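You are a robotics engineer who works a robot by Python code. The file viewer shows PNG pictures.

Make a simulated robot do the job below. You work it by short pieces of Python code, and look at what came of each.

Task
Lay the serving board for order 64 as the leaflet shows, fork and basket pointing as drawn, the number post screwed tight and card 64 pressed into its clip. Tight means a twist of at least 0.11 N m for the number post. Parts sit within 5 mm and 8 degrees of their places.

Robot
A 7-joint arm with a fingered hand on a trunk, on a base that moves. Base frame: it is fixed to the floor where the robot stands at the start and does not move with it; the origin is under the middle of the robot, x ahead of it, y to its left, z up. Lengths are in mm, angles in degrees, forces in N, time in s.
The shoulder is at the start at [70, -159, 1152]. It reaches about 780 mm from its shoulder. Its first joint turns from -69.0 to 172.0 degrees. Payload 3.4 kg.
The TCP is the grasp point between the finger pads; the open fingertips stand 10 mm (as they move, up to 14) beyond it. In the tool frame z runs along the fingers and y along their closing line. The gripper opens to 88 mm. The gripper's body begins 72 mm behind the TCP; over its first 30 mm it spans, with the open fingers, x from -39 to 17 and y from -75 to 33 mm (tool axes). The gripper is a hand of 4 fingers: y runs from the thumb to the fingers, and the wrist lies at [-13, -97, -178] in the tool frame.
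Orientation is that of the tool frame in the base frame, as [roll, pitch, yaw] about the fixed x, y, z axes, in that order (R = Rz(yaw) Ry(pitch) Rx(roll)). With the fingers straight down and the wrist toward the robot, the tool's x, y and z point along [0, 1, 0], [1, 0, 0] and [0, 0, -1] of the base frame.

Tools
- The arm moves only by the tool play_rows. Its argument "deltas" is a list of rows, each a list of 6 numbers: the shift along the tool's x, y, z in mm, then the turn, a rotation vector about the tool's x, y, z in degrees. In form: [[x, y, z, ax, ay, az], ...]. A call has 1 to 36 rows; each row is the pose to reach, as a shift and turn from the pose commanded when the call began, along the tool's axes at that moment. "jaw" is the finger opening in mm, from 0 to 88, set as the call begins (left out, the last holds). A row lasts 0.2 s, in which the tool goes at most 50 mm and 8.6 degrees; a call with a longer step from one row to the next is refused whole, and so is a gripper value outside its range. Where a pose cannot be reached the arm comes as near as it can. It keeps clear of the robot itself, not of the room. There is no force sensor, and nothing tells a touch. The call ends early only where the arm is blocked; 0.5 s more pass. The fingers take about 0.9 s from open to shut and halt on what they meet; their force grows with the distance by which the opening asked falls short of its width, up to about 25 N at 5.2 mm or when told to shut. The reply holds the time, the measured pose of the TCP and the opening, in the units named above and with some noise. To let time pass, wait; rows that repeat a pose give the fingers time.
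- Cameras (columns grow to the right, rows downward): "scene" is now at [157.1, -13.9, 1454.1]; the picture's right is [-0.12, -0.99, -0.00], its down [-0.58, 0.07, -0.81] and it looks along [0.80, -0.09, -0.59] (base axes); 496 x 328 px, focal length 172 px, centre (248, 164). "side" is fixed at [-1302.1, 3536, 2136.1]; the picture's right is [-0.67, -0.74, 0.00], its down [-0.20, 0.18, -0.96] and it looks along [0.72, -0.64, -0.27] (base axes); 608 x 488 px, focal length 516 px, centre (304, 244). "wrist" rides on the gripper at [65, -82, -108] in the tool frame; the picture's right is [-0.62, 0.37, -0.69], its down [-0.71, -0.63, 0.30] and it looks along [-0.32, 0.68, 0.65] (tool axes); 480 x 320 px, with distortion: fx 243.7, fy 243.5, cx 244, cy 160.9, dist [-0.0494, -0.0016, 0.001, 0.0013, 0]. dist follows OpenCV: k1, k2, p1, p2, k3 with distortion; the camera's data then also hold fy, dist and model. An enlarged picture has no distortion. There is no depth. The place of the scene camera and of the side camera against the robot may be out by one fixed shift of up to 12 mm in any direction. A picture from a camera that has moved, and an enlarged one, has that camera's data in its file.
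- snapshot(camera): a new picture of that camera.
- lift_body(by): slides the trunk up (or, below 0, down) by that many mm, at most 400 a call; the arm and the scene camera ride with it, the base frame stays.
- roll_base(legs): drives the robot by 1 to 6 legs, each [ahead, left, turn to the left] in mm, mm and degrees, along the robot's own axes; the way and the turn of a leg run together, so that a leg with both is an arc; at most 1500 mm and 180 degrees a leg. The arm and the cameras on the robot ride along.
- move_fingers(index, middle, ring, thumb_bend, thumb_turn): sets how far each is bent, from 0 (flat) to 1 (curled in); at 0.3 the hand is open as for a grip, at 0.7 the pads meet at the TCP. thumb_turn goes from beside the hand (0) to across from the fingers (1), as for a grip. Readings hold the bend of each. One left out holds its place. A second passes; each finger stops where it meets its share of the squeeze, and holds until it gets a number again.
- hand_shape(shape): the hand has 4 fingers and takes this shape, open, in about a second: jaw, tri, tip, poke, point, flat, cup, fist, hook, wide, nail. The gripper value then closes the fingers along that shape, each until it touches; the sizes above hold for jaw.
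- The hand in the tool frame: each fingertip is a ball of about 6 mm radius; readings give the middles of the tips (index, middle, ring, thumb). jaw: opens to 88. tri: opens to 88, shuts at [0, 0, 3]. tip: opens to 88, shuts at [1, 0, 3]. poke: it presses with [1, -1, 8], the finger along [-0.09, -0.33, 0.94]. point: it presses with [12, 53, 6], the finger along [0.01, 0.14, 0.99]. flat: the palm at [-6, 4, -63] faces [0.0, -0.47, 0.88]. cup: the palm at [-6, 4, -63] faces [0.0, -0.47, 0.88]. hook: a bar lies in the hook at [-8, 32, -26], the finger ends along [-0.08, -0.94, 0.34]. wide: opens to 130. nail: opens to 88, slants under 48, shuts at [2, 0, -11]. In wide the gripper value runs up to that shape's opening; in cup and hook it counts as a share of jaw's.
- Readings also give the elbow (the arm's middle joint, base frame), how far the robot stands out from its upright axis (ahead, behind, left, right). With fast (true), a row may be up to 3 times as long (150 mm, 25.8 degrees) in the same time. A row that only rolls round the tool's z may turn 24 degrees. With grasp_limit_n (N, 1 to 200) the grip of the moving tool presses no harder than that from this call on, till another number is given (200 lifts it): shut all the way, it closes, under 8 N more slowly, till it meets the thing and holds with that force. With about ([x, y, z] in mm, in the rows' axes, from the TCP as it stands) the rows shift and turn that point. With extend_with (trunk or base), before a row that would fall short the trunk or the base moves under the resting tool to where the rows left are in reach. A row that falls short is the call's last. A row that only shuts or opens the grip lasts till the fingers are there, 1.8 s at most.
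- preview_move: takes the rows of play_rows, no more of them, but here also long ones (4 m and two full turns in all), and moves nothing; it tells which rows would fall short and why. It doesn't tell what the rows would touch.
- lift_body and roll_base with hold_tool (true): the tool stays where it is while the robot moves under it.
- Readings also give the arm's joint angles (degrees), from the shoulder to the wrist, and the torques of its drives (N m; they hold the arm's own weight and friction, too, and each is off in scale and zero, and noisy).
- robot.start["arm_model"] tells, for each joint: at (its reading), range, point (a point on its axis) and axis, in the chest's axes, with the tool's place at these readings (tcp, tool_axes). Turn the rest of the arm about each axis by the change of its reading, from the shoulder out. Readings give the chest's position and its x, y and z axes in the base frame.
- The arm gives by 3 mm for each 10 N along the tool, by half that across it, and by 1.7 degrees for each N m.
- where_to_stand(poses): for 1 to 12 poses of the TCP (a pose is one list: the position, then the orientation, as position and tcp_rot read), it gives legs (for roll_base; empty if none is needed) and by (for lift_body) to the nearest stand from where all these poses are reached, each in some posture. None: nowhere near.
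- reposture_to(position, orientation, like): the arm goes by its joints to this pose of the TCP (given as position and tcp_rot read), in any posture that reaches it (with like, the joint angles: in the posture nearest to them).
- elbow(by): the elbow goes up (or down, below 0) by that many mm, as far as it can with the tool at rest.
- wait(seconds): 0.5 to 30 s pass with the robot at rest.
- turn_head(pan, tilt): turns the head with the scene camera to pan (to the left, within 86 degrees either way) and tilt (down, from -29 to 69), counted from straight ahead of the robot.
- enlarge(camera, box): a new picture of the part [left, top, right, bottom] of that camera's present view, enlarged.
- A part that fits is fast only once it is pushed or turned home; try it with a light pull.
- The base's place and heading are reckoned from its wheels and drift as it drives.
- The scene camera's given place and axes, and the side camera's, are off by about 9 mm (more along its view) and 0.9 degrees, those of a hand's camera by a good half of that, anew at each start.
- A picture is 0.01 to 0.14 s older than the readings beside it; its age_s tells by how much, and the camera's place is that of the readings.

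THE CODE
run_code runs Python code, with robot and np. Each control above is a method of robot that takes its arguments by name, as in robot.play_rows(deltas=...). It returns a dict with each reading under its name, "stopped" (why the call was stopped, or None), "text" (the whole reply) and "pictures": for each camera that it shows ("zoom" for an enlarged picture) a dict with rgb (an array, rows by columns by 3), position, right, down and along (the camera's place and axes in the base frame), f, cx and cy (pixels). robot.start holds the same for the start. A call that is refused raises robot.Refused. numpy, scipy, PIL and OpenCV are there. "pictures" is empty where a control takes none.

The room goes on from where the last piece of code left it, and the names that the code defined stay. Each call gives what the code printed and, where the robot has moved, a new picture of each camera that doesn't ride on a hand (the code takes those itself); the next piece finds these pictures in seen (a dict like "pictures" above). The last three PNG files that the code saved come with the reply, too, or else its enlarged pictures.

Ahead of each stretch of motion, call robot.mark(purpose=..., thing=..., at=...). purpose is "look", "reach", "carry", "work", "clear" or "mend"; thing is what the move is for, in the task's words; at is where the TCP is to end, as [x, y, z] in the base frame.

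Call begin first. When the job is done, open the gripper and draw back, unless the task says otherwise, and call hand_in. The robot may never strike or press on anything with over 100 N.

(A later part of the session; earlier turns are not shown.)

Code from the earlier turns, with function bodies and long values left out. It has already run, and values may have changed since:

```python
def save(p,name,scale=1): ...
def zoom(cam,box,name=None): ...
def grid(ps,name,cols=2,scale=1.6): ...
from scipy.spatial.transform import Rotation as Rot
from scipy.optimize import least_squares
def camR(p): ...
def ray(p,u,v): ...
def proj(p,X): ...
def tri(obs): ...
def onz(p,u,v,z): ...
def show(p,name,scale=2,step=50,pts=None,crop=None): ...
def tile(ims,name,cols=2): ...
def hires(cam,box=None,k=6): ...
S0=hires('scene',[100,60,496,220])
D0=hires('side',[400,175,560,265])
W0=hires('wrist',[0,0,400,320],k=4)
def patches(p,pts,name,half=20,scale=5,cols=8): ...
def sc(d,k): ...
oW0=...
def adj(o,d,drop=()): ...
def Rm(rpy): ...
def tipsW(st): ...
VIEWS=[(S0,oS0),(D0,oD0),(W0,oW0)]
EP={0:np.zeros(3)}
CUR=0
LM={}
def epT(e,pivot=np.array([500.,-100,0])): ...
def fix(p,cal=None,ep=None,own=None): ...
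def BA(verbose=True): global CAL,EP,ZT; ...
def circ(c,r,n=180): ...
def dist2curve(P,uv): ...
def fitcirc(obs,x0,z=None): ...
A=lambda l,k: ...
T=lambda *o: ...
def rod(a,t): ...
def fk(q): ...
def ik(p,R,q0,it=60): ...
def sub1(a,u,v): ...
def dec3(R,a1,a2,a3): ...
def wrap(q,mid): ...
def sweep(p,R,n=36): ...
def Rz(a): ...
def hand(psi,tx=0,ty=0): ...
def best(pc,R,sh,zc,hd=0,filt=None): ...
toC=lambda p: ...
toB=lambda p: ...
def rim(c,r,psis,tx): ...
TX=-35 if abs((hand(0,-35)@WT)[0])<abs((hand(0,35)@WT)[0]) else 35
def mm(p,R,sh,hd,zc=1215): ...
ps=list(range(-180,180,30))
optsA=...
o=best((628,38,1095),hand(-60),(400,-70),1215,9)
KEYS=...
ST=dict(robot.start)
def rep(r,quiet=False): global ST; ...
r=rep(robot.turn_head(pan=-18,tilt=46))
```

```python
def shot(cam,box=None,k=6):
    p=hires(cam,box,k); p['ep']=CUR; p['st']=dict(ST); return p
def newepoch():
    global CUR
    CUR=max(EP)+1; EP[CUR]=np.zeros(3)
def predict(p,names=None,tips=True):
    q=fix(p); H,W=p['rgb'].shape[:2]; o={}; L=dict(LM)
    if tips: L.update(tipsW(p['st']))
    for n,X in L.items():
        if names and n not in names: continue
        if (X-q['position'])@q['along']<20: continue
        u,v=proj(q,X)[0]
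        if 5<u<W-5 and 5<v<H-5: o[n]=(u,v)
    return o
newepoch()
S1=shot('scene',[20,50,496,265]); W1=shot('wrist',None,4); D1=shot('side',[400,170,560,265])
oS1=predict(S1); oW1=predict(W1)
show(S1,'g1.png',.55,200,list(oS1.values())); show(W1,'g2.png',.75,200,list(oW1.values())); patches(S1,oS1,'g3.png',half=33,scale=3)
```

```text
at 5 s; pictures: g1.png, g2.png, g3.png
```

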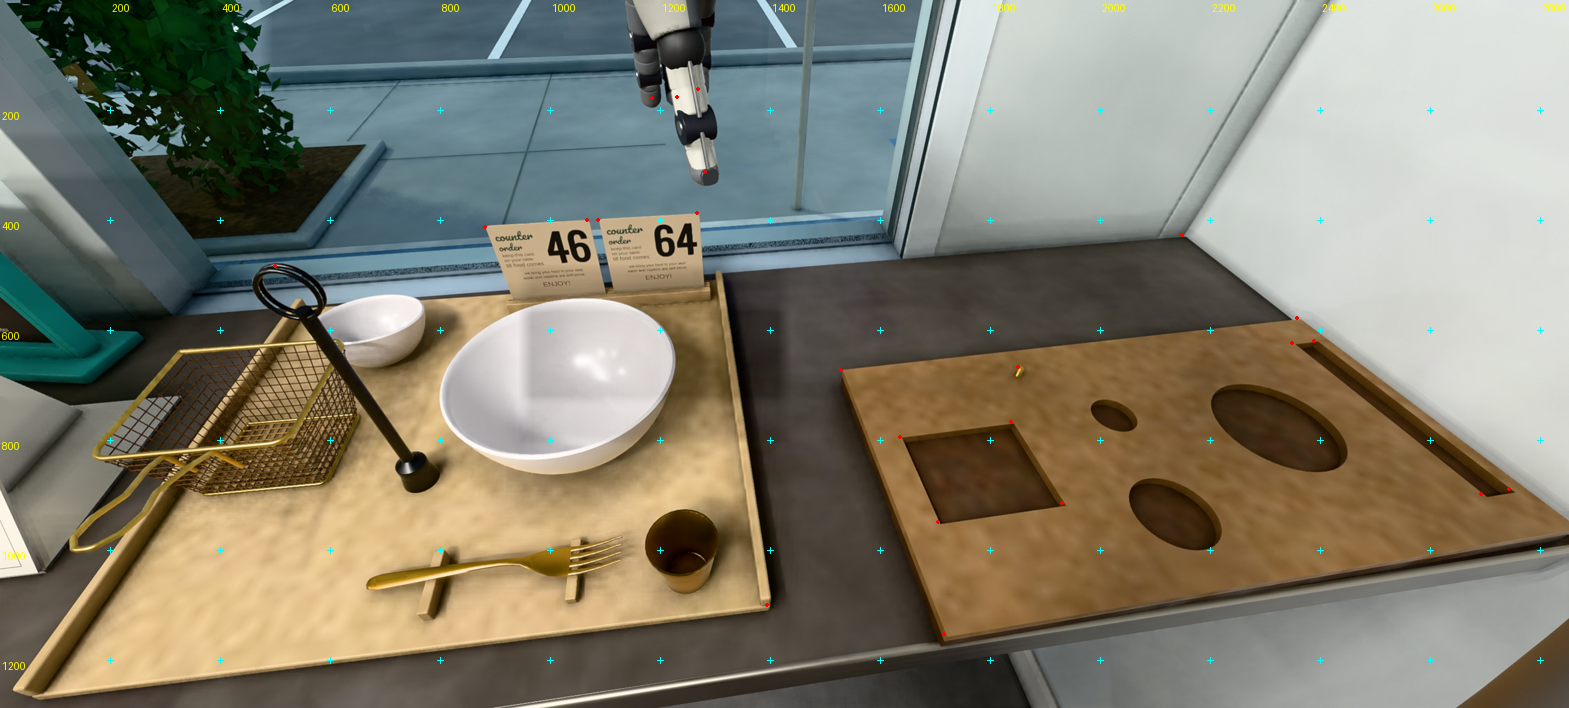

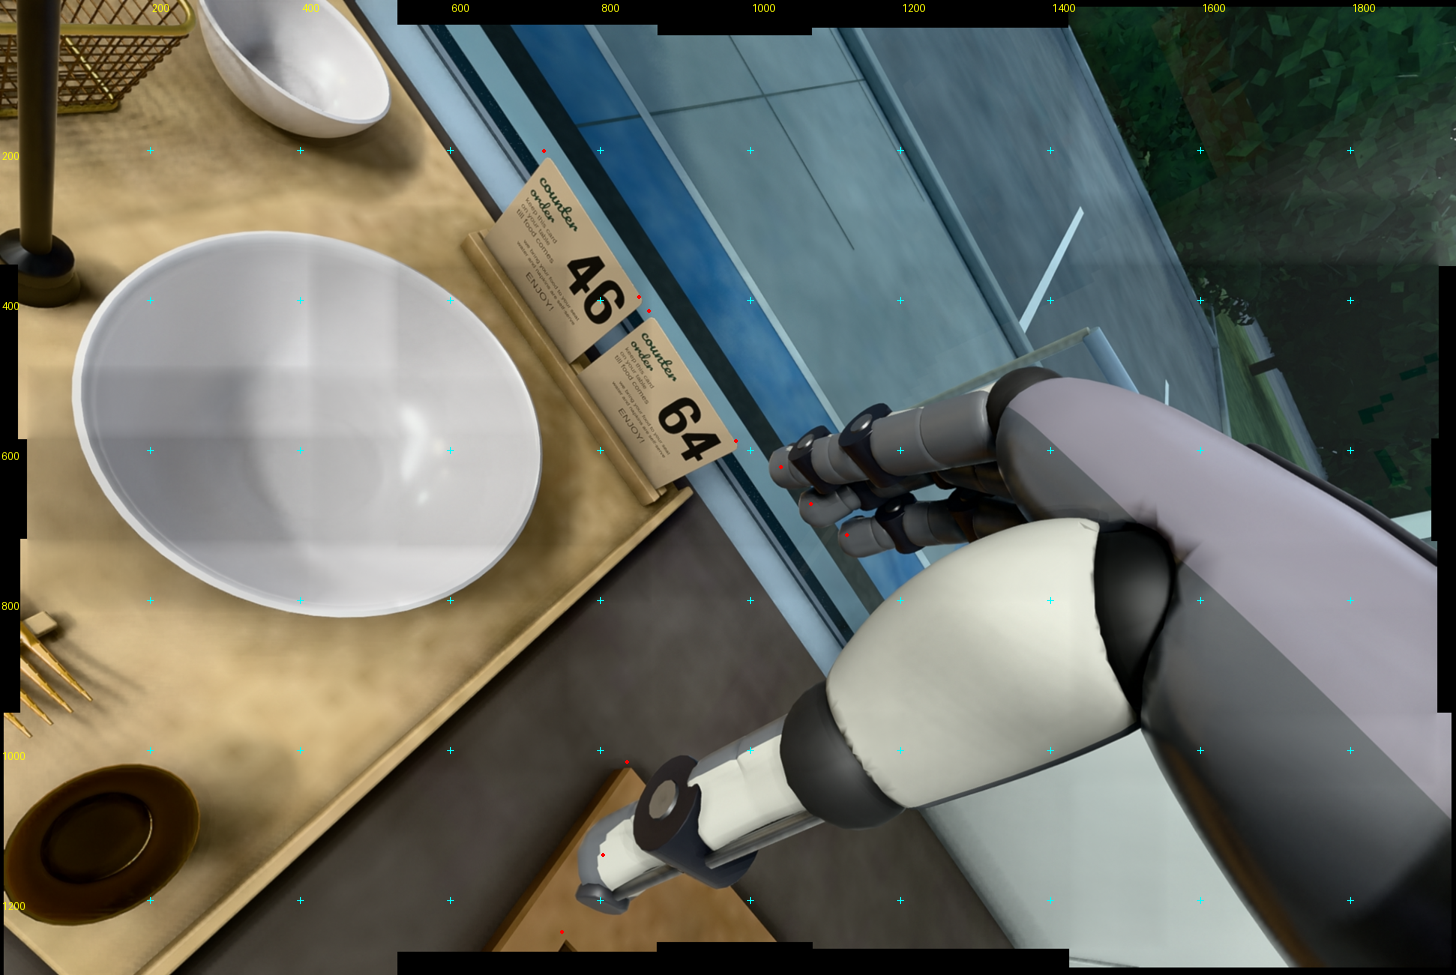

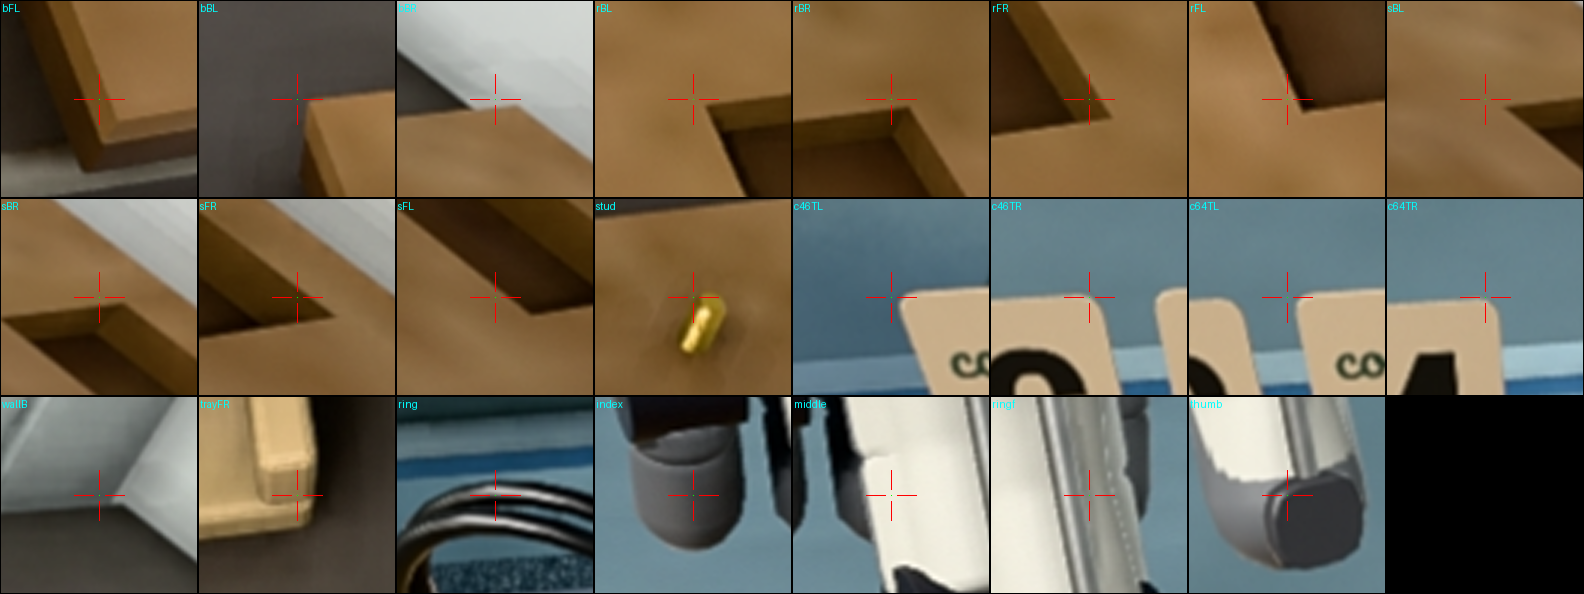

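```python
def pick(o,d,half=33,scale=3,cols=8):
    out={}; w=2*half*scale
    for i,(n,(u,v)) in enumerate(o.items()):
        if n in d:
            cx,cy=(i%cols)*w+w/2,(i//cols)*w+w/2; a,b=d[n]; assert abs(a-cx)<w/2 and abs(b-cy)<w/2,n
            out[n]=(u+(a-cx)/scale,v+(b-cy)/scale)
    return out
oS1=pick(oS1,dict(bFL=(119,120),bBL=(308,102),bBR=(519,105),rBL=(706,107),rBR=(909,106),rFR=(1113,118),rFL=(1304,112),sBL=(1505,108),sBR=(125,304),sFR=(335,316),sFL=(531,315),stud=(709,306),c46TL=(897,291),c46TR=(1101,293),c64TL=(1293,292),c64TR=(1497,298),wallB=(120,503),trayFR=(312,516),index=(689,498),thumb=(1285,505)))
VIEWS.append((S1,oS1))
oW1={n:v for n,v in oW1.items() if n in('bBL','rBL','c46TL','c46TR','c64TL','c64TR','index','middle','ringf')}
oW1.update(sc(dict(hL=(470,232),hR=(655,497),railB=(691,490),rest2B=(44,612)),.75))
oD1=predict(D1,['thumb','index','bBL','rBL','rBR','rFL','c46TL','bFL'])
xS1=sc(dict(hR=(709,288),railB=(721,272),rest2B=(582,538),rest2F=(578,595),rest1F=(430,610),rest1B=(447,548)),.55)
xW0=sc(dict(hR=(958,420),railB=(987,423),rest2B=(586,410),rest2F=(509,436),rest1F=(380,255),rest1B=(468,238)),.9)
patches(W1,oW1,'g1.png',33,3); tile(patches(S1,xS1,None,33,3)+patches(W0,xW0,None,33,3),'g2.png',6); patches(D1,oD1,'g3.png')
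```

```text
at 5 s; pictures: g1.png, g2.png, g3.png
```

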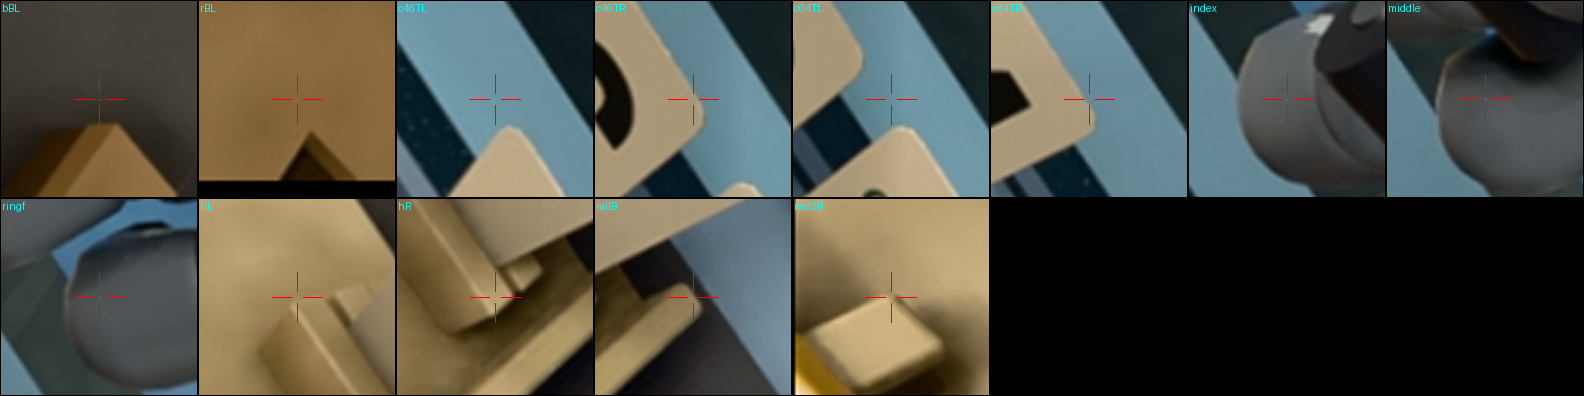

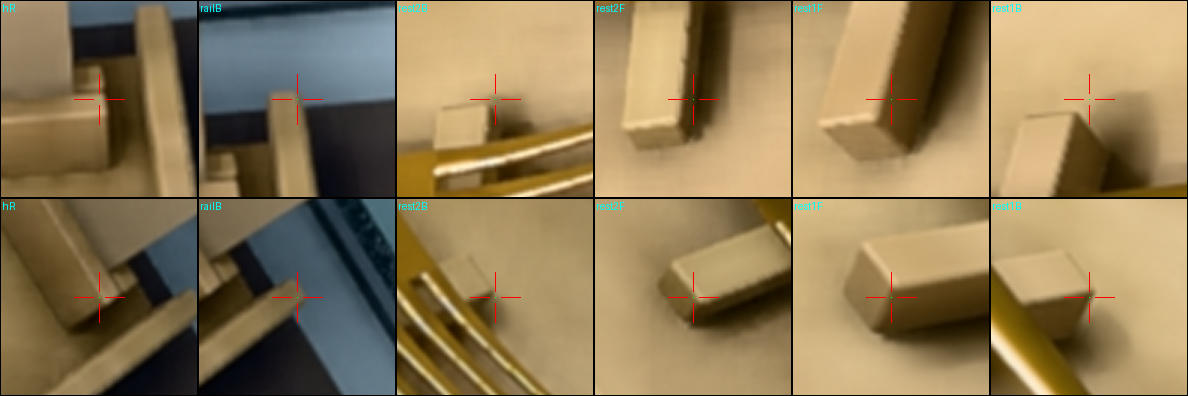

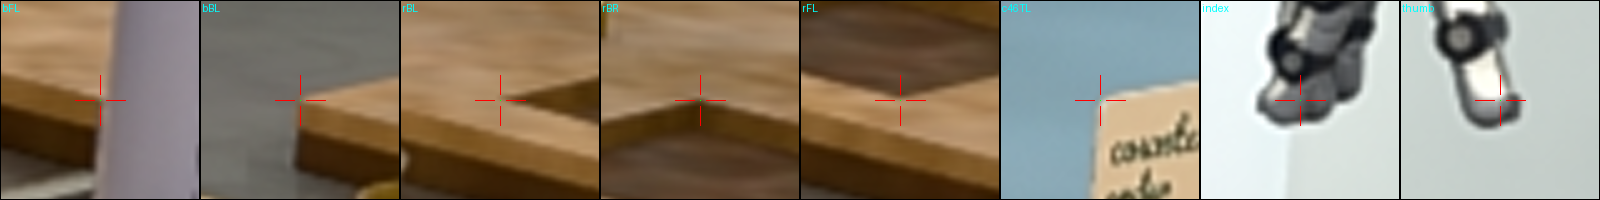

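```python
oW1=pick(oW1,dict(bBL=(118,123),rBL=(311,131),c46TL=(511,121),c46TR=(708,117),c64TL=(904,121),c64TR=(1100,124),index=(1318,107),middle=(1513,118),ringf=(140,312),hR=(497,314),railB=(703,309),rest2B=(944,345)))
oS1.update(pick(xS1,dict(hR=(107,115),railB=(297,92),rest2B=(488,105),rest2F=(683,126),rest1F=(879,122),rest1B=(1076,113))))
oW0.update(pick(xW0,{k:(a,b-198) for k,(a,b) in dict(hR=(105,311),railB=(305,294),rest2B=(492,287),rest2F=(698,298),rest1F=(890,290),rest1B=(1091,289)).items()}))
oD1=pick(oD1,dict(bBL=(301,100),rBL=(498,99),rBR=(700,98),rFL=(899,100),c46TL=(1100,99),index=(1288,103),thumb=(1491,101)),20,5)
VIEWS+= [(W1,oW1),(D1,oD1)]
BA()
q=fix(S1)
tile([show(S1,None,4,20,None,(440,460,620,620)),show(S1,None,4,20,None,(680,770,860,930))],'g1.png')
```

```text
cost 36.0 ZT 1068.2 +- 1.2
{'scene': array([ 0.18, -1.33,  9.7 ,  0.83,  0.08, -0.28,  1.47, -6.38, -8.09]), 'side': array([ 1.17, -4.17, -0.71, -0.09, -0.21,  0.3 ]), 'wrist': array([-2.21, -1.25,  6.  , -0.2 ,  0.2 ,  0.08])}
wrist sd [0.65 0.62 1.28 0.13 0.14 0.14]
EP {1: array([0., 0., 0.]), 0: array([-2.21, -1.69, -0.07])}
scene rms 0.9 {'index': 2.7}
side rms 1.1 {'rBL': 2.7}
wrist rms 1.7 {'index': 5.0, 'middle': 5.0}
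scene rms 0.9 {'thumb': 3.3}
wrist rms 2.8 {'index': 4.0, 'middle': 4.4, 'ringf': 7.4}
side rms 0.3 {}
bFL [ 518.6 -220.6 1068.2] +- [1.3 1.1 1.2]
bBL [ 785.6 -262.  1068.2] +- [1.3 1.2 1.2]
bBR [ 701.1 -795.8 1068.2] +- [2.3 3.8 1.2]
bFR [ 434.3 -755.1 1068.2] +- [2.2 3.6 1.2]
rBL [ 687.  -277.1 1068.2] +- [1.2 1.1 1.2]
rBR [ 670.2 -386.4 1068.2] +- [1.4 1.5 1.2]
rFR [ 580.9 -372.7 1068.2] +- [1.4 1.5 1.2]
rFL [ 597.9 -263.3 1068.2] +- [1.2 1.1 1.2]
sBL [ 671.  -749.2 1068.2] +- [2.2 3.4 1.2]
sBR [ 666.5 -776.5 1068.2] +- [2.2 3.6 1.2]
sFR [ 473.3 -747.6 1068.2] +- [2.1 3.4 1.2]
sFL [ 477.6 -719.3 1068.2] +- [2.  3.2 1.2]
stud [ 723.6 -429.5 1078.6] +- [1.8 2.1 1.7]
c46TL [1003.7   57.5 1170.8] +- [1.6 1.3 1.2]
c46TR [ 983.8  -46.  1170.6] +- [1.8 1.1 1.3]
c64TL [ 981.6  -56.5 1170.6] +- [1.8 1.1 1.3]
c64TR [ 962.1 -160.2 1170.3] +- [2.3 1.2 1.6]
wallB [ 904.1 -854.2 1047.3] +- [3.7 5.5 2.4]
trayFR [ 581.2 -110.6 1055.1] +- [1.3 1.  1.5]
ring [ 785.6  144.2 1280.7] +- [1.8 1.2 1. ]
hR [ 959.4 -167.9 1067.6] +- [2.8 1.5 2.5]
railB [ 992.3 -189.5 1071.2] +- [3.2 1.6 2.6]
rest2B [ 677.3   16.8 1064.5] +- [1.3 1.  1.6]
rest2F [ 627.3   25.6 1066.2] +- [2.8 1.2 4.6]
rest1F [ 649.2  128.  1066.7] +- [3.  2.1 4.4]
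rest1B [ 697.6  118.6 1068.1] +- [3.7 2.1 4.8]
at 5 s; pictures: g1.png
```

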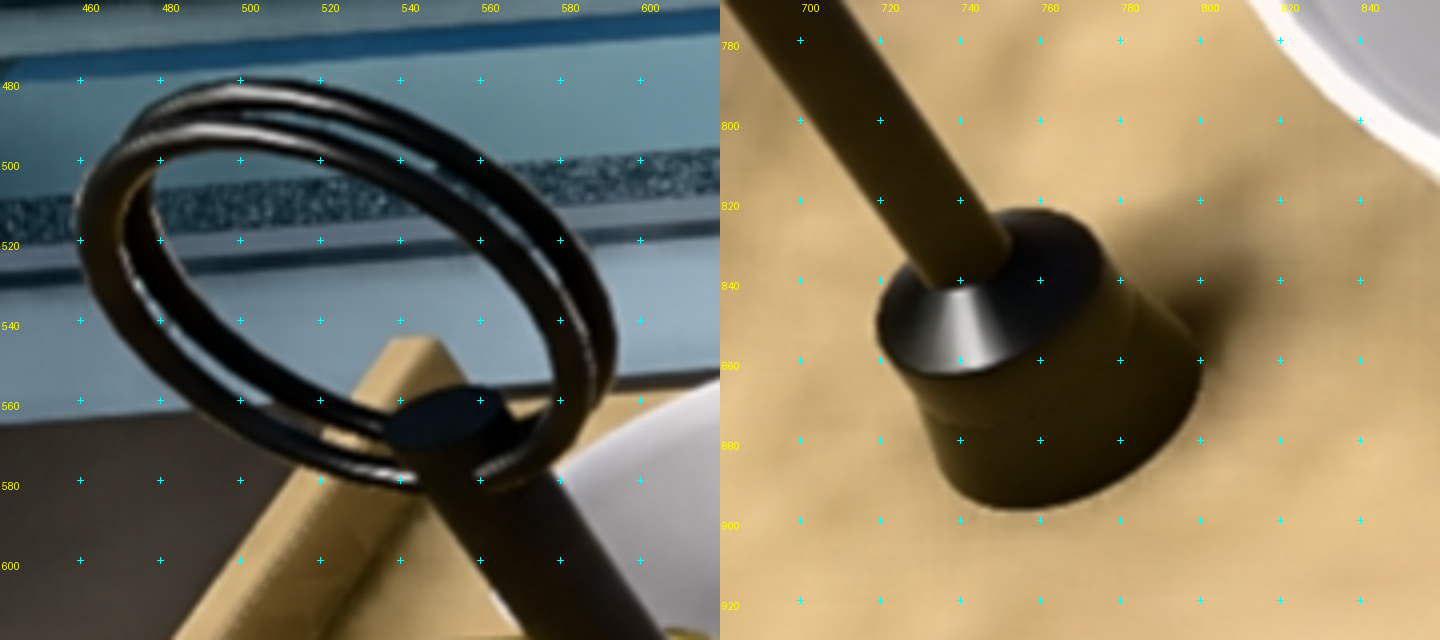

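```python
S,D,Wf,Sa,Wa=fix(S0),fix(D0),fix(W0),fix(S1),fix(W1)
top=tri([(Sa,551,564.5),(S,477.8,306.2),(D,323.3,275.8)]); print('rod top',top)
def ringpts(c,R,yaw,off,n=120,Rw=None):
    t=np.linspace(0,2*np.pi,n,endpoint=False); P=np.c_[np.full(n,off),R*np.cos(t),R*np.sin(t)]
    return P@(Rz(yaw) if Rw is None else Rw).T+c
near=np.array([(463,515),(470,499),(494,493),(520,497),(560,518),(582,548),(577,570),(537,578),(500,564),(474,542)],float); far=np.array([(502,483),(530,486),(565,508),(589,540),(473,515),(495,551),(525,566)],float)
def res(x):
    c=np.r_[top[0][:2],x[0]]
    return np.r_[dist2curve(proj(Sa,ringpts(c,x[1],x[2],-x[3])),near),dist2curve(proj(Sa,ringpts(c,x[1],x[2],x[3])),far)]
s=least_squares(res,[1260,19,-9,2.2]); print(s.x,np.round(s.fun,1))
RING=s.x
bb=fitcirc([(Sa,[(735,885),(752,897),(775,893),(795,878),(800,862)])],[783,146,1055,15],z=1055); print('base',bb)
ct=fitcirc([(Sa,[(719,850),(738,864),(760,857),(776,836),(758,822)])],[783,146,1080,12],z=1080); print('cone',ct)
print('cone top',tri([(Sa,741,833),(Wf,552/.9,130/.9)]))
px,py=top[0][:2]
M=np.vstack([ringpts(np.r_[px,py,RING[0]],RING[1],RING[2],o,40) for o in(-RING[3],RING[3])]+[circ([px,py,z],r,24) for z,r in((1055,15),(1080,12),(1085,5),(top[0][2],5),(1160,5))])
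tile([show(S1,None,1.7,0,proj(Sa,M),(440,460,860,930)),show(S0,None,2.2,0,proj(S,M),(380,230,620,600)),show(W1,None,1.7,0,proj(Wa,M),(0,0,300,450))],'g1.png',3)
```

```text
rod top (array([ 783.8,  144.8, 1246.6]), [1.0, 0.2, 0.8])
[1261.7   18.1  -15.4    2.4] [1.6 0.5 0.2 0.  0.8 2.1 1.  1.5 1.  0.4 1.9 3.3 0.8 1.9 2.3 3.9 3.2]
base (array([ 785.7,  146.3, 1055. ,   14.8]), 0.32)
cone (array([ 784.7,  145.6, 1080. ,   12.3]), 0.22)
cone top (array([ 795. ,  150.3, 1076. ]), [0.7, 0.7])
at 5 s; pictures: none, as the robot has not moved
```

View /workdir/runs/start0/g1.png

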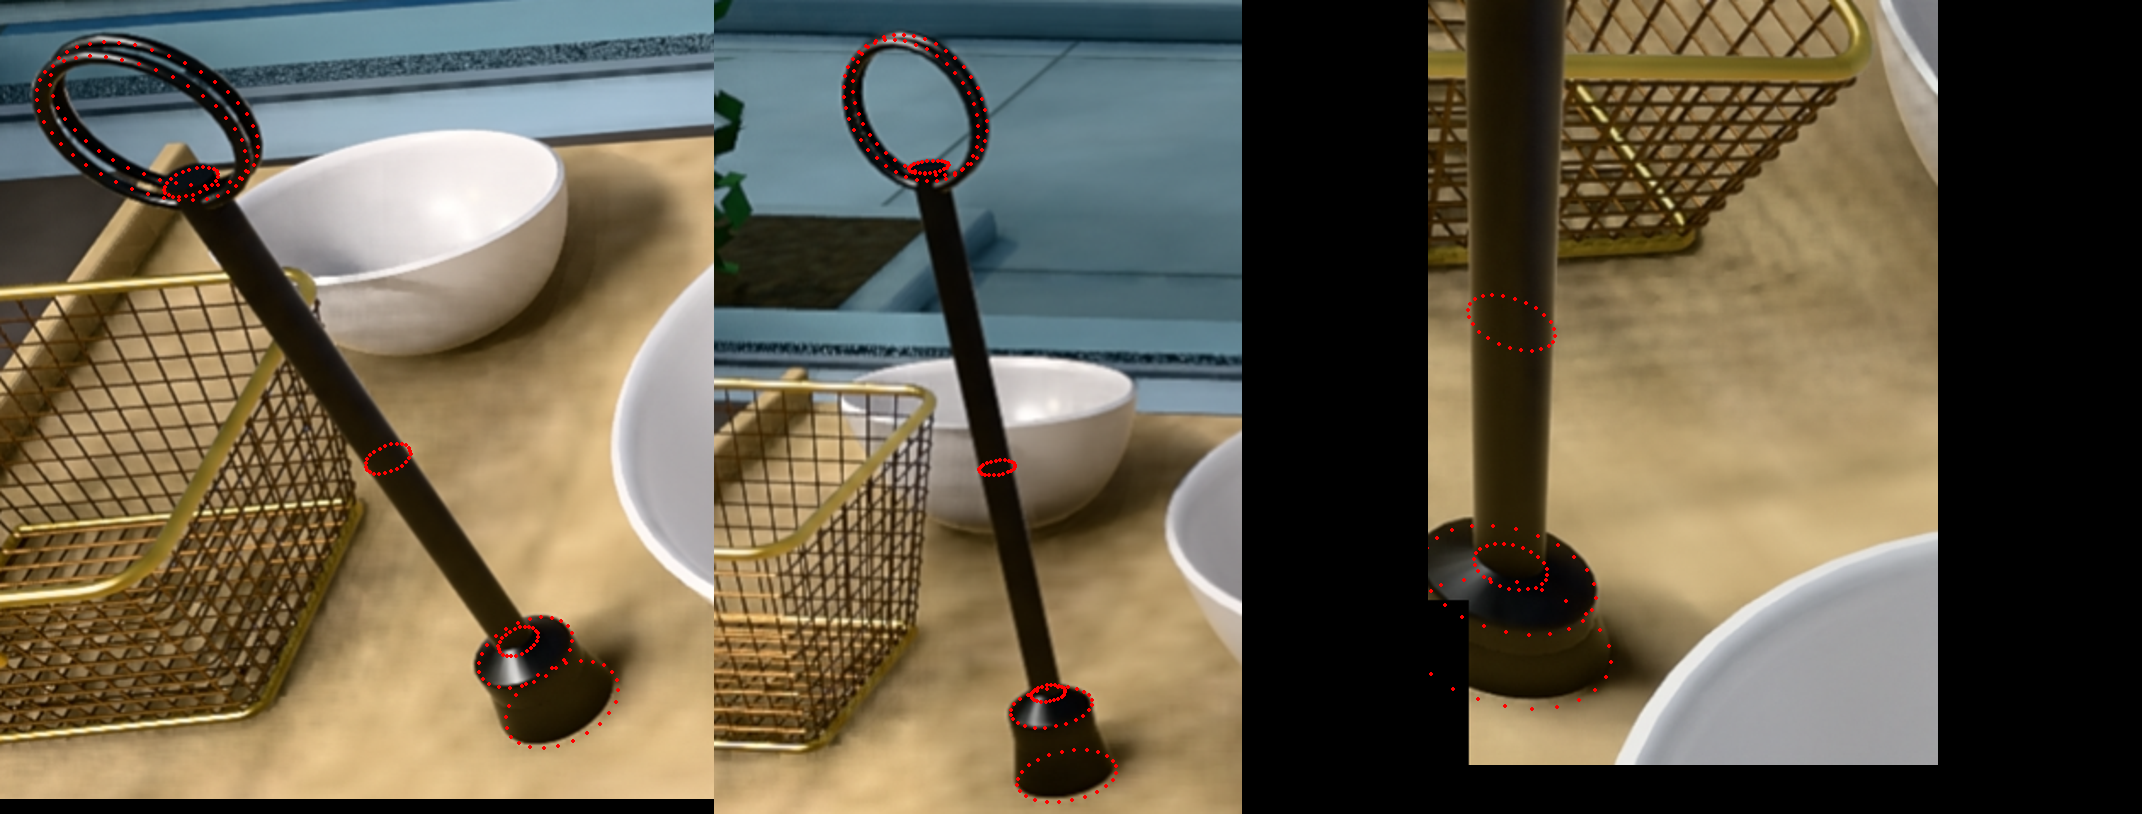

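```python
from scipy.spatial.transform import Slerp
def pose(st=None):
    st=st or ST; return np.array(st['position'],float),Rm(st['tcp_rot'])
CMD=pose()
def plan(way,start,v=45.,w=7.5,blend=40.,ease=True,about=None,vend=None):
    ab=np.zeros(3) if about is None else np.array(about,float)
    Ps=[start[0]+start[1]@ab]+[np.array(p,float) for p,R in way]; Rs=[start[1]]+[R for p,R in way]
    seg=[max(np.linalg.norm(Ps[i+1]-Ps[i])/v,np.degrees(Rot.from_matrix(Rs[i].T@Rs[i+1]).magnitude())/w,1e-3) for i in range(len(way))]
    s=np.r_[0,np.cumsum(seg)]; sl=Slerp(s,Rot.from_matrix(np.array(Rs))); L=s[-1]
    def at(t):
        h=min(blend/v,t,L-t); tt=np.clip(t+np.linspace(-h,h,9),0,L)
        return np.array([np.interp(tt,s,np.array(Ps)[:,k]).mean() for k in range(3)]),sl(tt).mean().as_matrix()
    if ease and L>1.5:
        n=int(np.ceil(L+1.2)); sp=np.ones(n); sp[0]=.45; sp[-1]=.35
        ts=np.cumsum(sp)/sp.sum()*L
    else: n=max(1,int(np.ceil(L))); ts=np.arange(1,n+1)/n*L
    out=[]
    for t in ts:
        p,R=at(min(t,L)); out.append((p-R@ab,R))
    return out
def torows(poses,start): return [[round(float(x),3) for x in np.r_[start[1].T@(p-start[0]),np.degrees(Rot.from_matrix(start[1].T@R).as_rotvec())]] for p,R in poses]
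def go(way,ref='meas',dry=False,quiet=False,v=45.,w=7.5,blend=40.,ease=True,about=None,hold=0,poses=None,**kw):
    global CMD
    start=pose() if ref=='meas' else CMD
    poses=poses or plan(way,start,v,w,blend,ease,about); poses=poses+[poses[-1]]*hold; rows=torows(poses,start)
    if dry:
        r=robot.preview_move(deltas=rows); print(len(rows),'rows;',r['text'][:600]); return r
    r=robot.play_rows(deltas=rows,**kw); CMD=poses[-1]; rep(r,quiet); p,R=pose()
    with np.printoptions(precision=2): print('err',p-CMD[0],np.degrees(Rot.from_matrix(R@CMD[1].T).as_rotvec()))
    return r
POST=np.array([783.8,144.8]); Rp=hand(-12)
tgt=np.r_[POST,1302]-Rp@[-2,0,0]
go([(np.array([750,60,1345]),hand(-7)),(tgt,Rp)],dry=True)
go([(np.array([750,60,1345]),hand(-7)),(tgt,Rp),(tgt-[0,0,72],Rp)],dry=True)
```

```text
8 rows; every row is in reach
fingertips at the last pose, as now bent (base frame): [[832.0, 142.0, 1301.0], [831.0, 128.0, 1300.0], [828.0, 115.0, 1303.0], [735.0, 158.0, 1302.0]]
9 rows; every row is in reach
fingertips at the last pose, as now bent (base frame): [[832.0, 142.0, 1229.0], [830.0, 128.0, 1228.0], [828.0, 115.0, 1231.0], [735.0, 158.0, 1230.0]]
at 5 s; pictures: scene, side
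```

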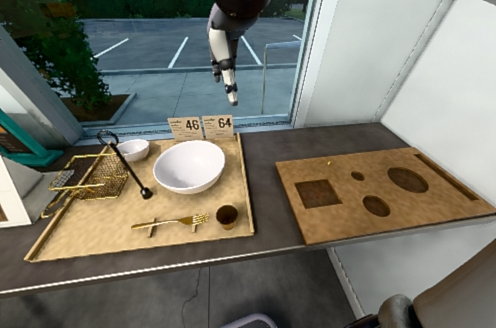

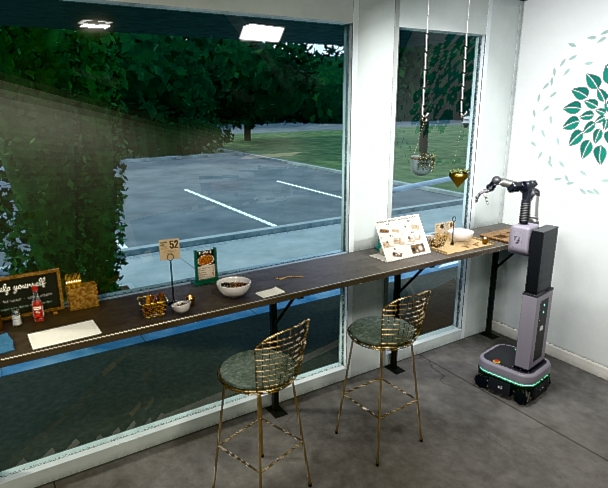

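```python
robot.mark(purpose='reach',thing='number post',at=[784,146,1231])
rep(robot.hand_shape(shape='tri'))
go([(np.array([755,70,1345]),hand(-8)),(tgt,Rp)],jaw=46)
S2=shot('scene',[60,40,260,215]); W2=shot('wrist',None,4); D2=shot('side',[420,170,521,251])
def axes(p,z0=-60,z1=230):
    P,R=pose(p['st']); return proj(fix(p),np.vstack([P+np.array(p['st']['fingertips'])@R.T]))
show(S2,'g1.png',1,100,np.vstack([axes(S2),proj(fix(S2),M)])); show(W2,'g2.png',.75,200,np.vstack([axes(W2),proj(fix(W2),M),list(predict(W2).values())])); show(D2,'g3.png',1.8,100,axes(D2))
```

```text
{'time': 5.8, 'position': [703.2, -96.4, 1366.8], 'tcp_rot': [179.9, -0.1, 89.9], 'width': 86.2, 'bend': [0.31, 0.3, 0.92, 0.3, 0.97], 'fingertips': [[6.8, 48.8, 1.2], [-7.3, 49.9, 3.2], [-21.1, -5.9, -41.6], [-0.2, -49.9, 1.0]], 'joint angles': [169.6, 32.8, 50.8, 93.7, -55.3, -77.4, 44.6], 'joint torques': [4.62, -2.88, 3.51, -3.43, -0.29, 0.28, -0.01], 'elbow': [401.0, -292.4, 1449.2], 'chest position': [267.0, -1.8, 1209.3], 'robot x, y, heading': [265.9, -1.8, -0.1]}
{'time': 8.7, 'position': [784.1, 148.0, 1305.8], 'tcp_rot': [180.0, 0.1, 78.2], 'width': 45.6, 'bend': [0.49, 0.49, 0.95, 0.5, 1.0], 'fingertips': [[7.6, 29.3, 3.0], [-6.5, 28.9, 2.5], [-21.2, -6.0, -46.4], [0.5, -29.1, 2.4]], 'joint angles': [143.5, -14.2, 59.9, 50.1, -58.5, -82.4, 65.5], 'joint torques': [7.78, 8.14, 2.37, -3.68, -0.33, 0.11, -0.07], 'elbow': [505.7, -67.0, 1418.0], 'chest position': [268.7, -0.4, 1212.2], 'robot x, y, heading': [265.9, -1.8, -0.1]}
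err [-0.12  1.24  3.8 ] [-0.1   0.02  0.2 ]
at 9 s; pictures: scene, side, g1.png, g2.png, g3.png
```

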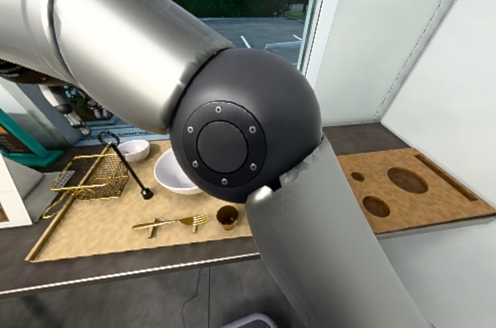

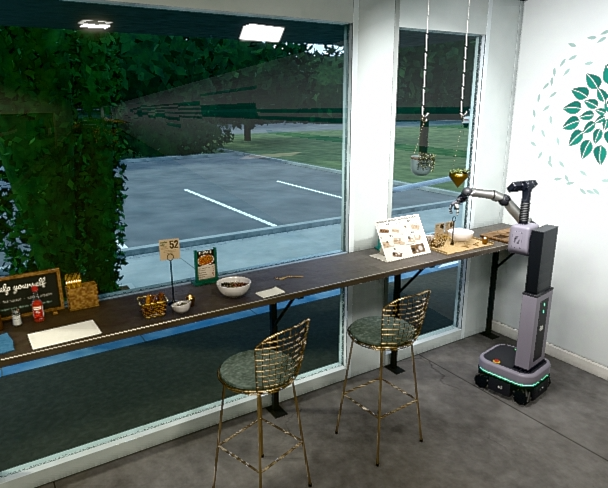

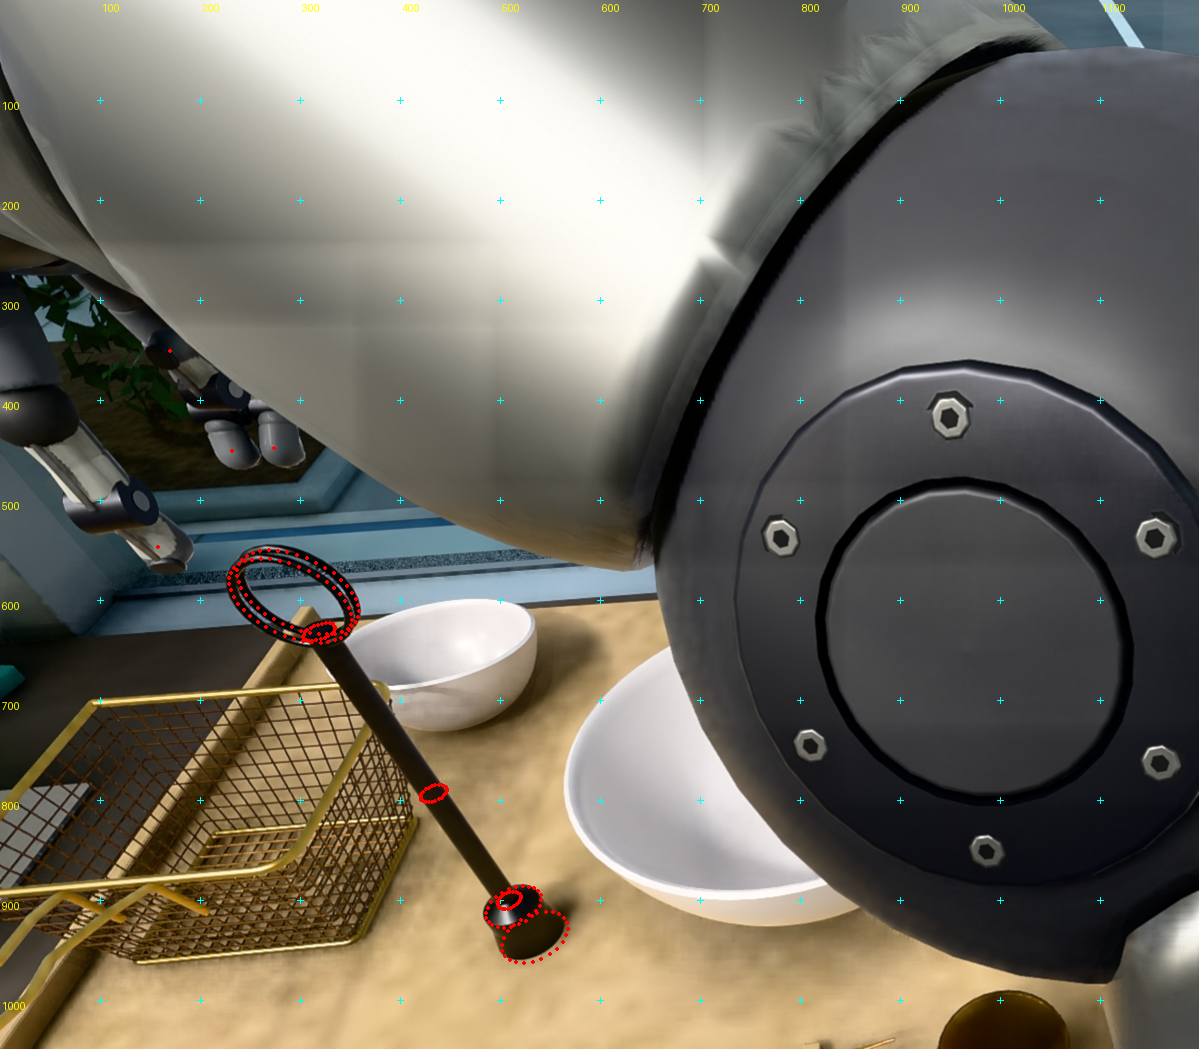

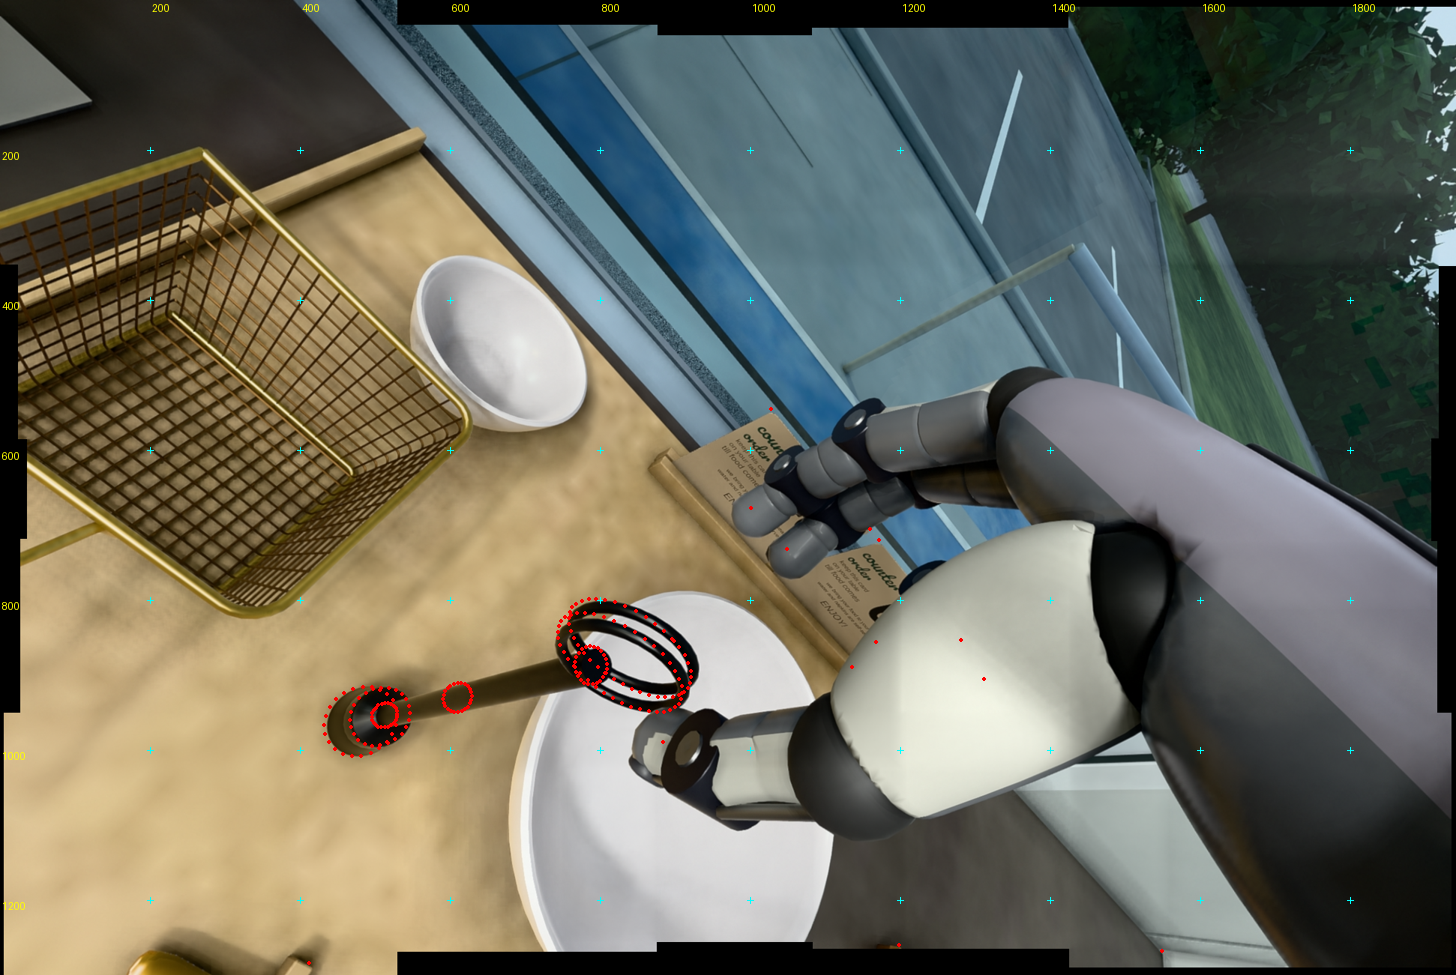

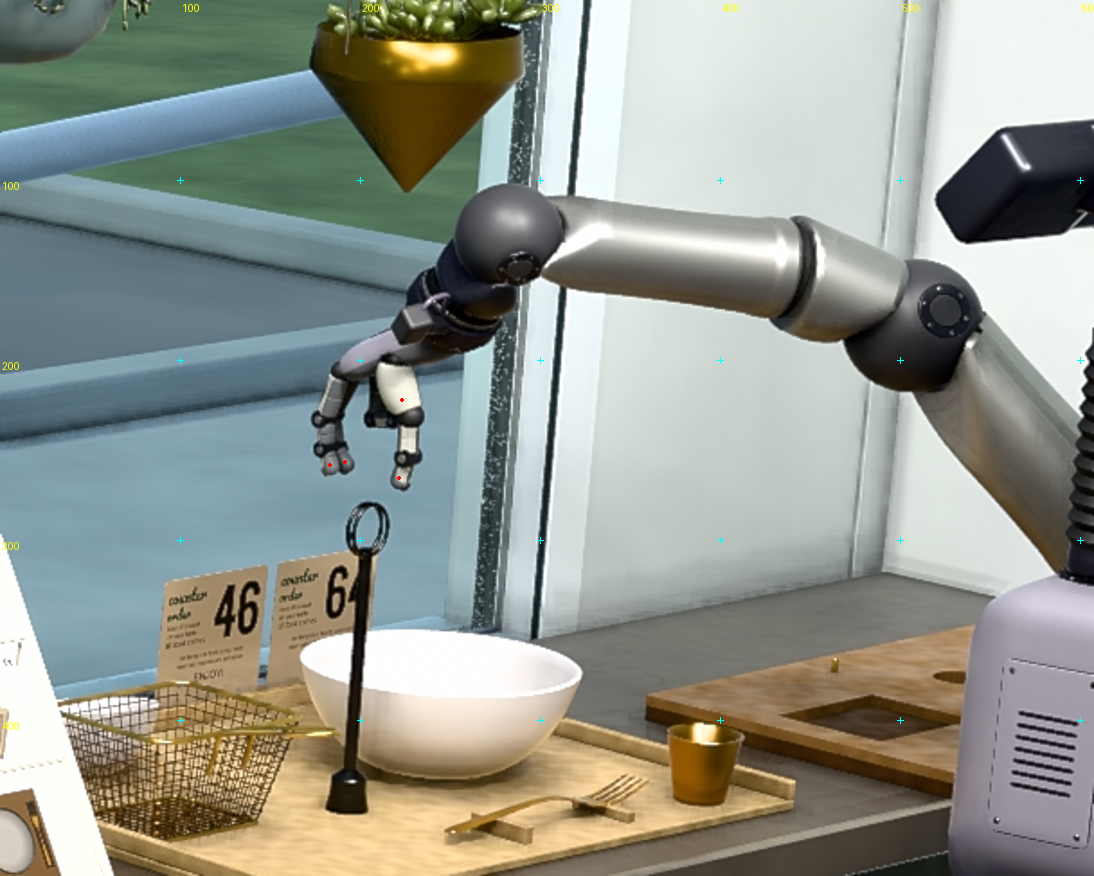

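```python
robot.mark(purpose='reach',thing='number post',at=[784,146,1231])
rep(robot.hand_shape(shape='jaw'),True)
tgt=np.r_[POST,1231]-Rp@[-2,0.5,0]
go([(tgt,Rp)],jaw=34,v=25)
W3=shot('wrist',[100,60,400,300],4); D3=shot('side',[420,170,521,251])
show(W3,'g2.png',1,200,np.vstack([axes(W3),proj(fix(W3),M)])); show(D3,'g3.png',4,0,axes(D3),(130,150,330,350))
```

```text
{'time': 11.2, 'position': [782.6, 146.0, 1227.7], 'tcp_rot': [-179.9, 0.2, 77.6], 'width': 33.7, 'bend': [0.55, 0.54, 0.55, 0.54, 1.0], 'fingertips': [[5.3, 22.4, 3.7], [-8.4, 23.1, 3.1], [-22.9, 22.9, -0.3], [-0.4, -24.0, 1.4]], 'joint angles': [142.2, -10.8, 57.3, 67.3, -62.4, -72.3, 77.5], 'joint torques': [7.26, 6.5, 2.45, -3.94, -0.33, 0.05, 0.04], 'elbow': [514.8, -83.0, 1412.8], 'chest position': [268.7, -0.5, 1211.9], 'robot x, y, heading': [265.9, -1.8, -0.1]}
err [-1.13 -0.86 -3.3 ] [-0.17  0.14 -0.4 ]
at 11 s; pictures: scene, side, g2.png, g3.png
```

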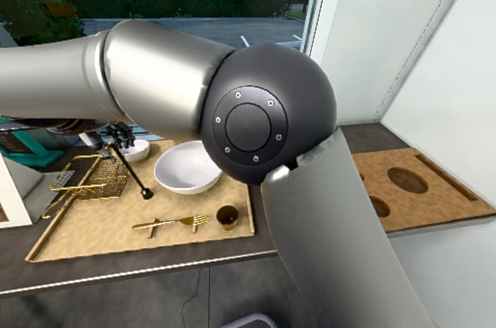

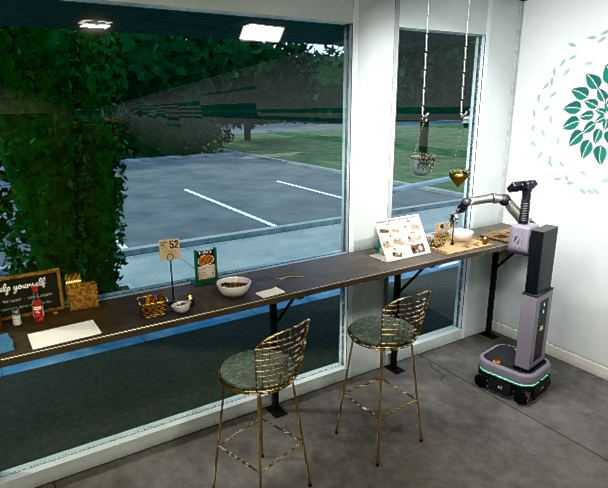

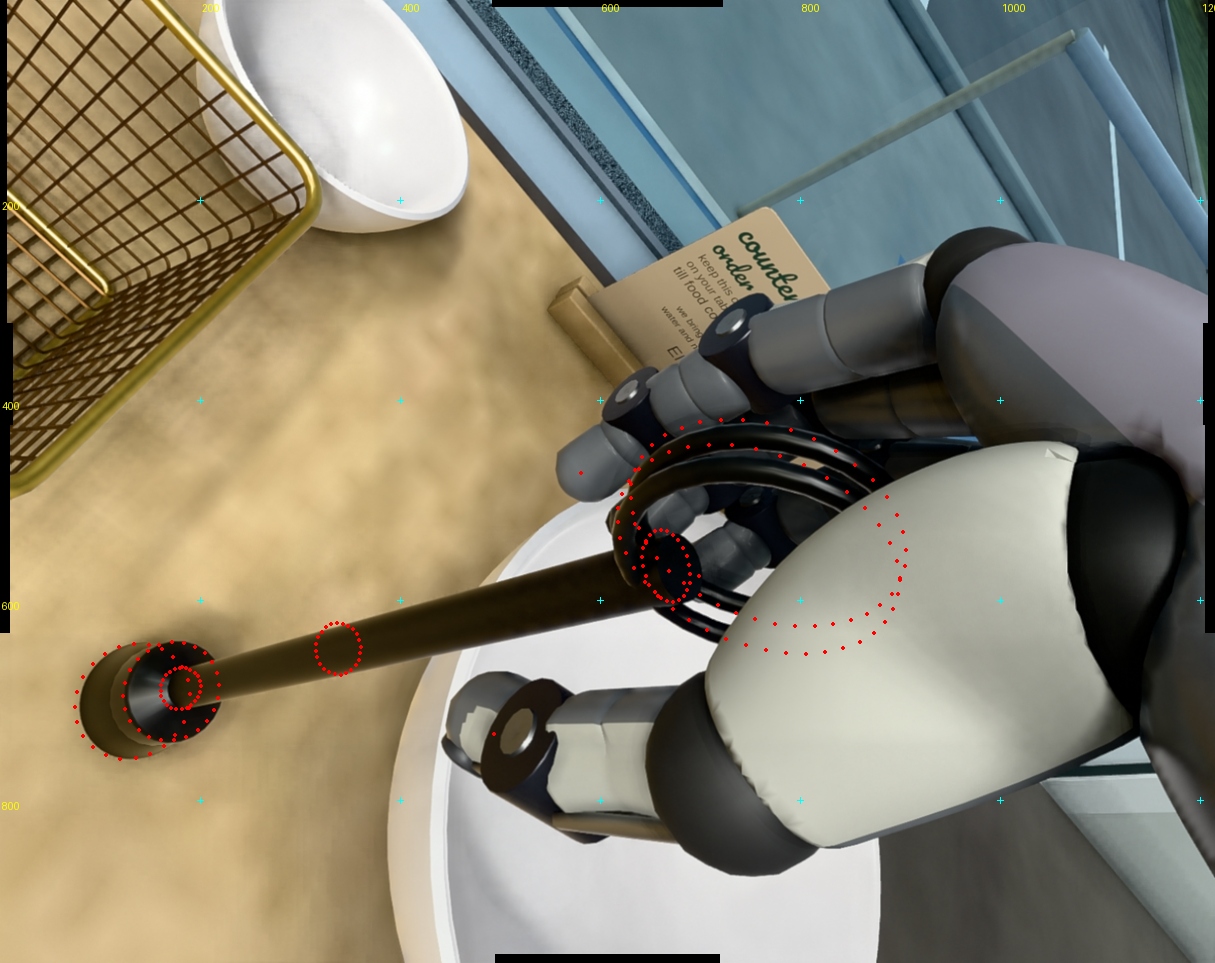

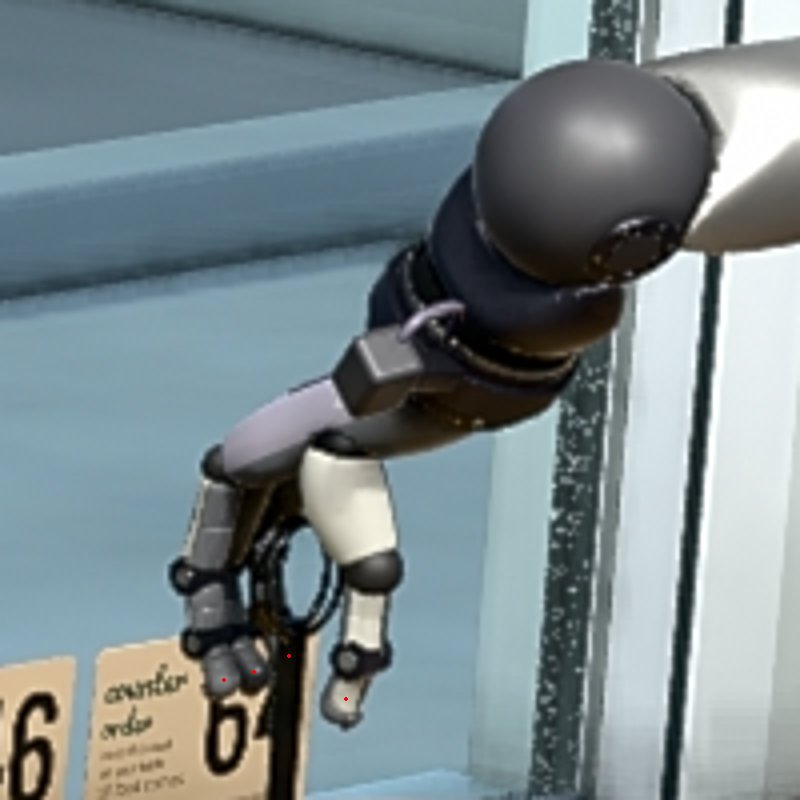

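```python
CMD=(np.array([783.8,145.6,1227.2]),hand(-12.2))
def go(way,ref='cmd',dry=False,quiet=False,v=45.,w=7.5,blend=40.,ease=True,about=None,hold=0,poses=None,**kw):
    global CMD
    start=pose() if ref=='meas' else CMD
    poses=poses or plan(way,start,v,w,blend,ease,about); poses=poses+[poses[-1]]*hold; rows=torows(poses,start)
    if dry:
        r=robot.preview_move(deltas=rows); print(len(rows),'rows;',r['text'][:600]); return r
    r=robot.play_rows(deltas=rows,**kw); l=np.array(rows[-1]); CMD=(CMD[0]+CMD[1]@l[:3],CMD[1]@Rot.from_rotvec(np.radians(l[3:])).as_matrix()); rep(r,quiet); p,R=pose()
    if r.get('stopped') or 'short' in r['text']: print(r['text'][:500])
    with np.printoptions(precision=2): print('meas-cmd',p-CMD[0],np.degrees(Rot.from_matrix(R@CMD[1].T).as_rotvec()))
    return r
def grip(jaw,**kw): return go(None,poses=[CMD],jaw=jaw,**kw)
r=grip(0)
W4=shot('wrist',[100,100,340,280],4); D4_=shot('side',[420,170,521,251])
show(W4,'g2.png',1.3,200,np.vstack([axes(W4),proj(fix(W4),M)])); show(D4_,'g3.png',2.7,0,np.vstack([axes(D4_),proj(fix(D4_),M[80:])]),(130,170,330,470))
```

```text
{'time': 13.2, 'position': [782.5, 146.1, 1227.4], 'tcp_rot': [-179.9, 0.3, 77.5], 'width': 0.0, 'bend': [0.72, 0.69, 0.72, 0.68, 1.0], 'fingertips': [[4.6, -2.3, 2.0], [-9.1, 5.8, 4.1], [-23.1, -0.8, -0.5], [1.3, -5.4, 0.4]], 'joint angles': [142.2, -10.9, 57.3, 67.3, -62.4, -72.3, 77.6], 'joint torques': [7.66, 6.61, 2.82, -3.94, -0.37, 0.13, -0.03], 'elbow': [514.8, -83.0, 1412.8], 'chest position': [268.7, -0.4, 1211.9], 'robot x, y, heading': [265.9, -1.8, -0.1]}
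meas-cmd [-1.3  0.5  0.2] [-0.27  0.16 -0.3 ]
at 13 s; pictures: scene, side, g2.png, g3.png
```

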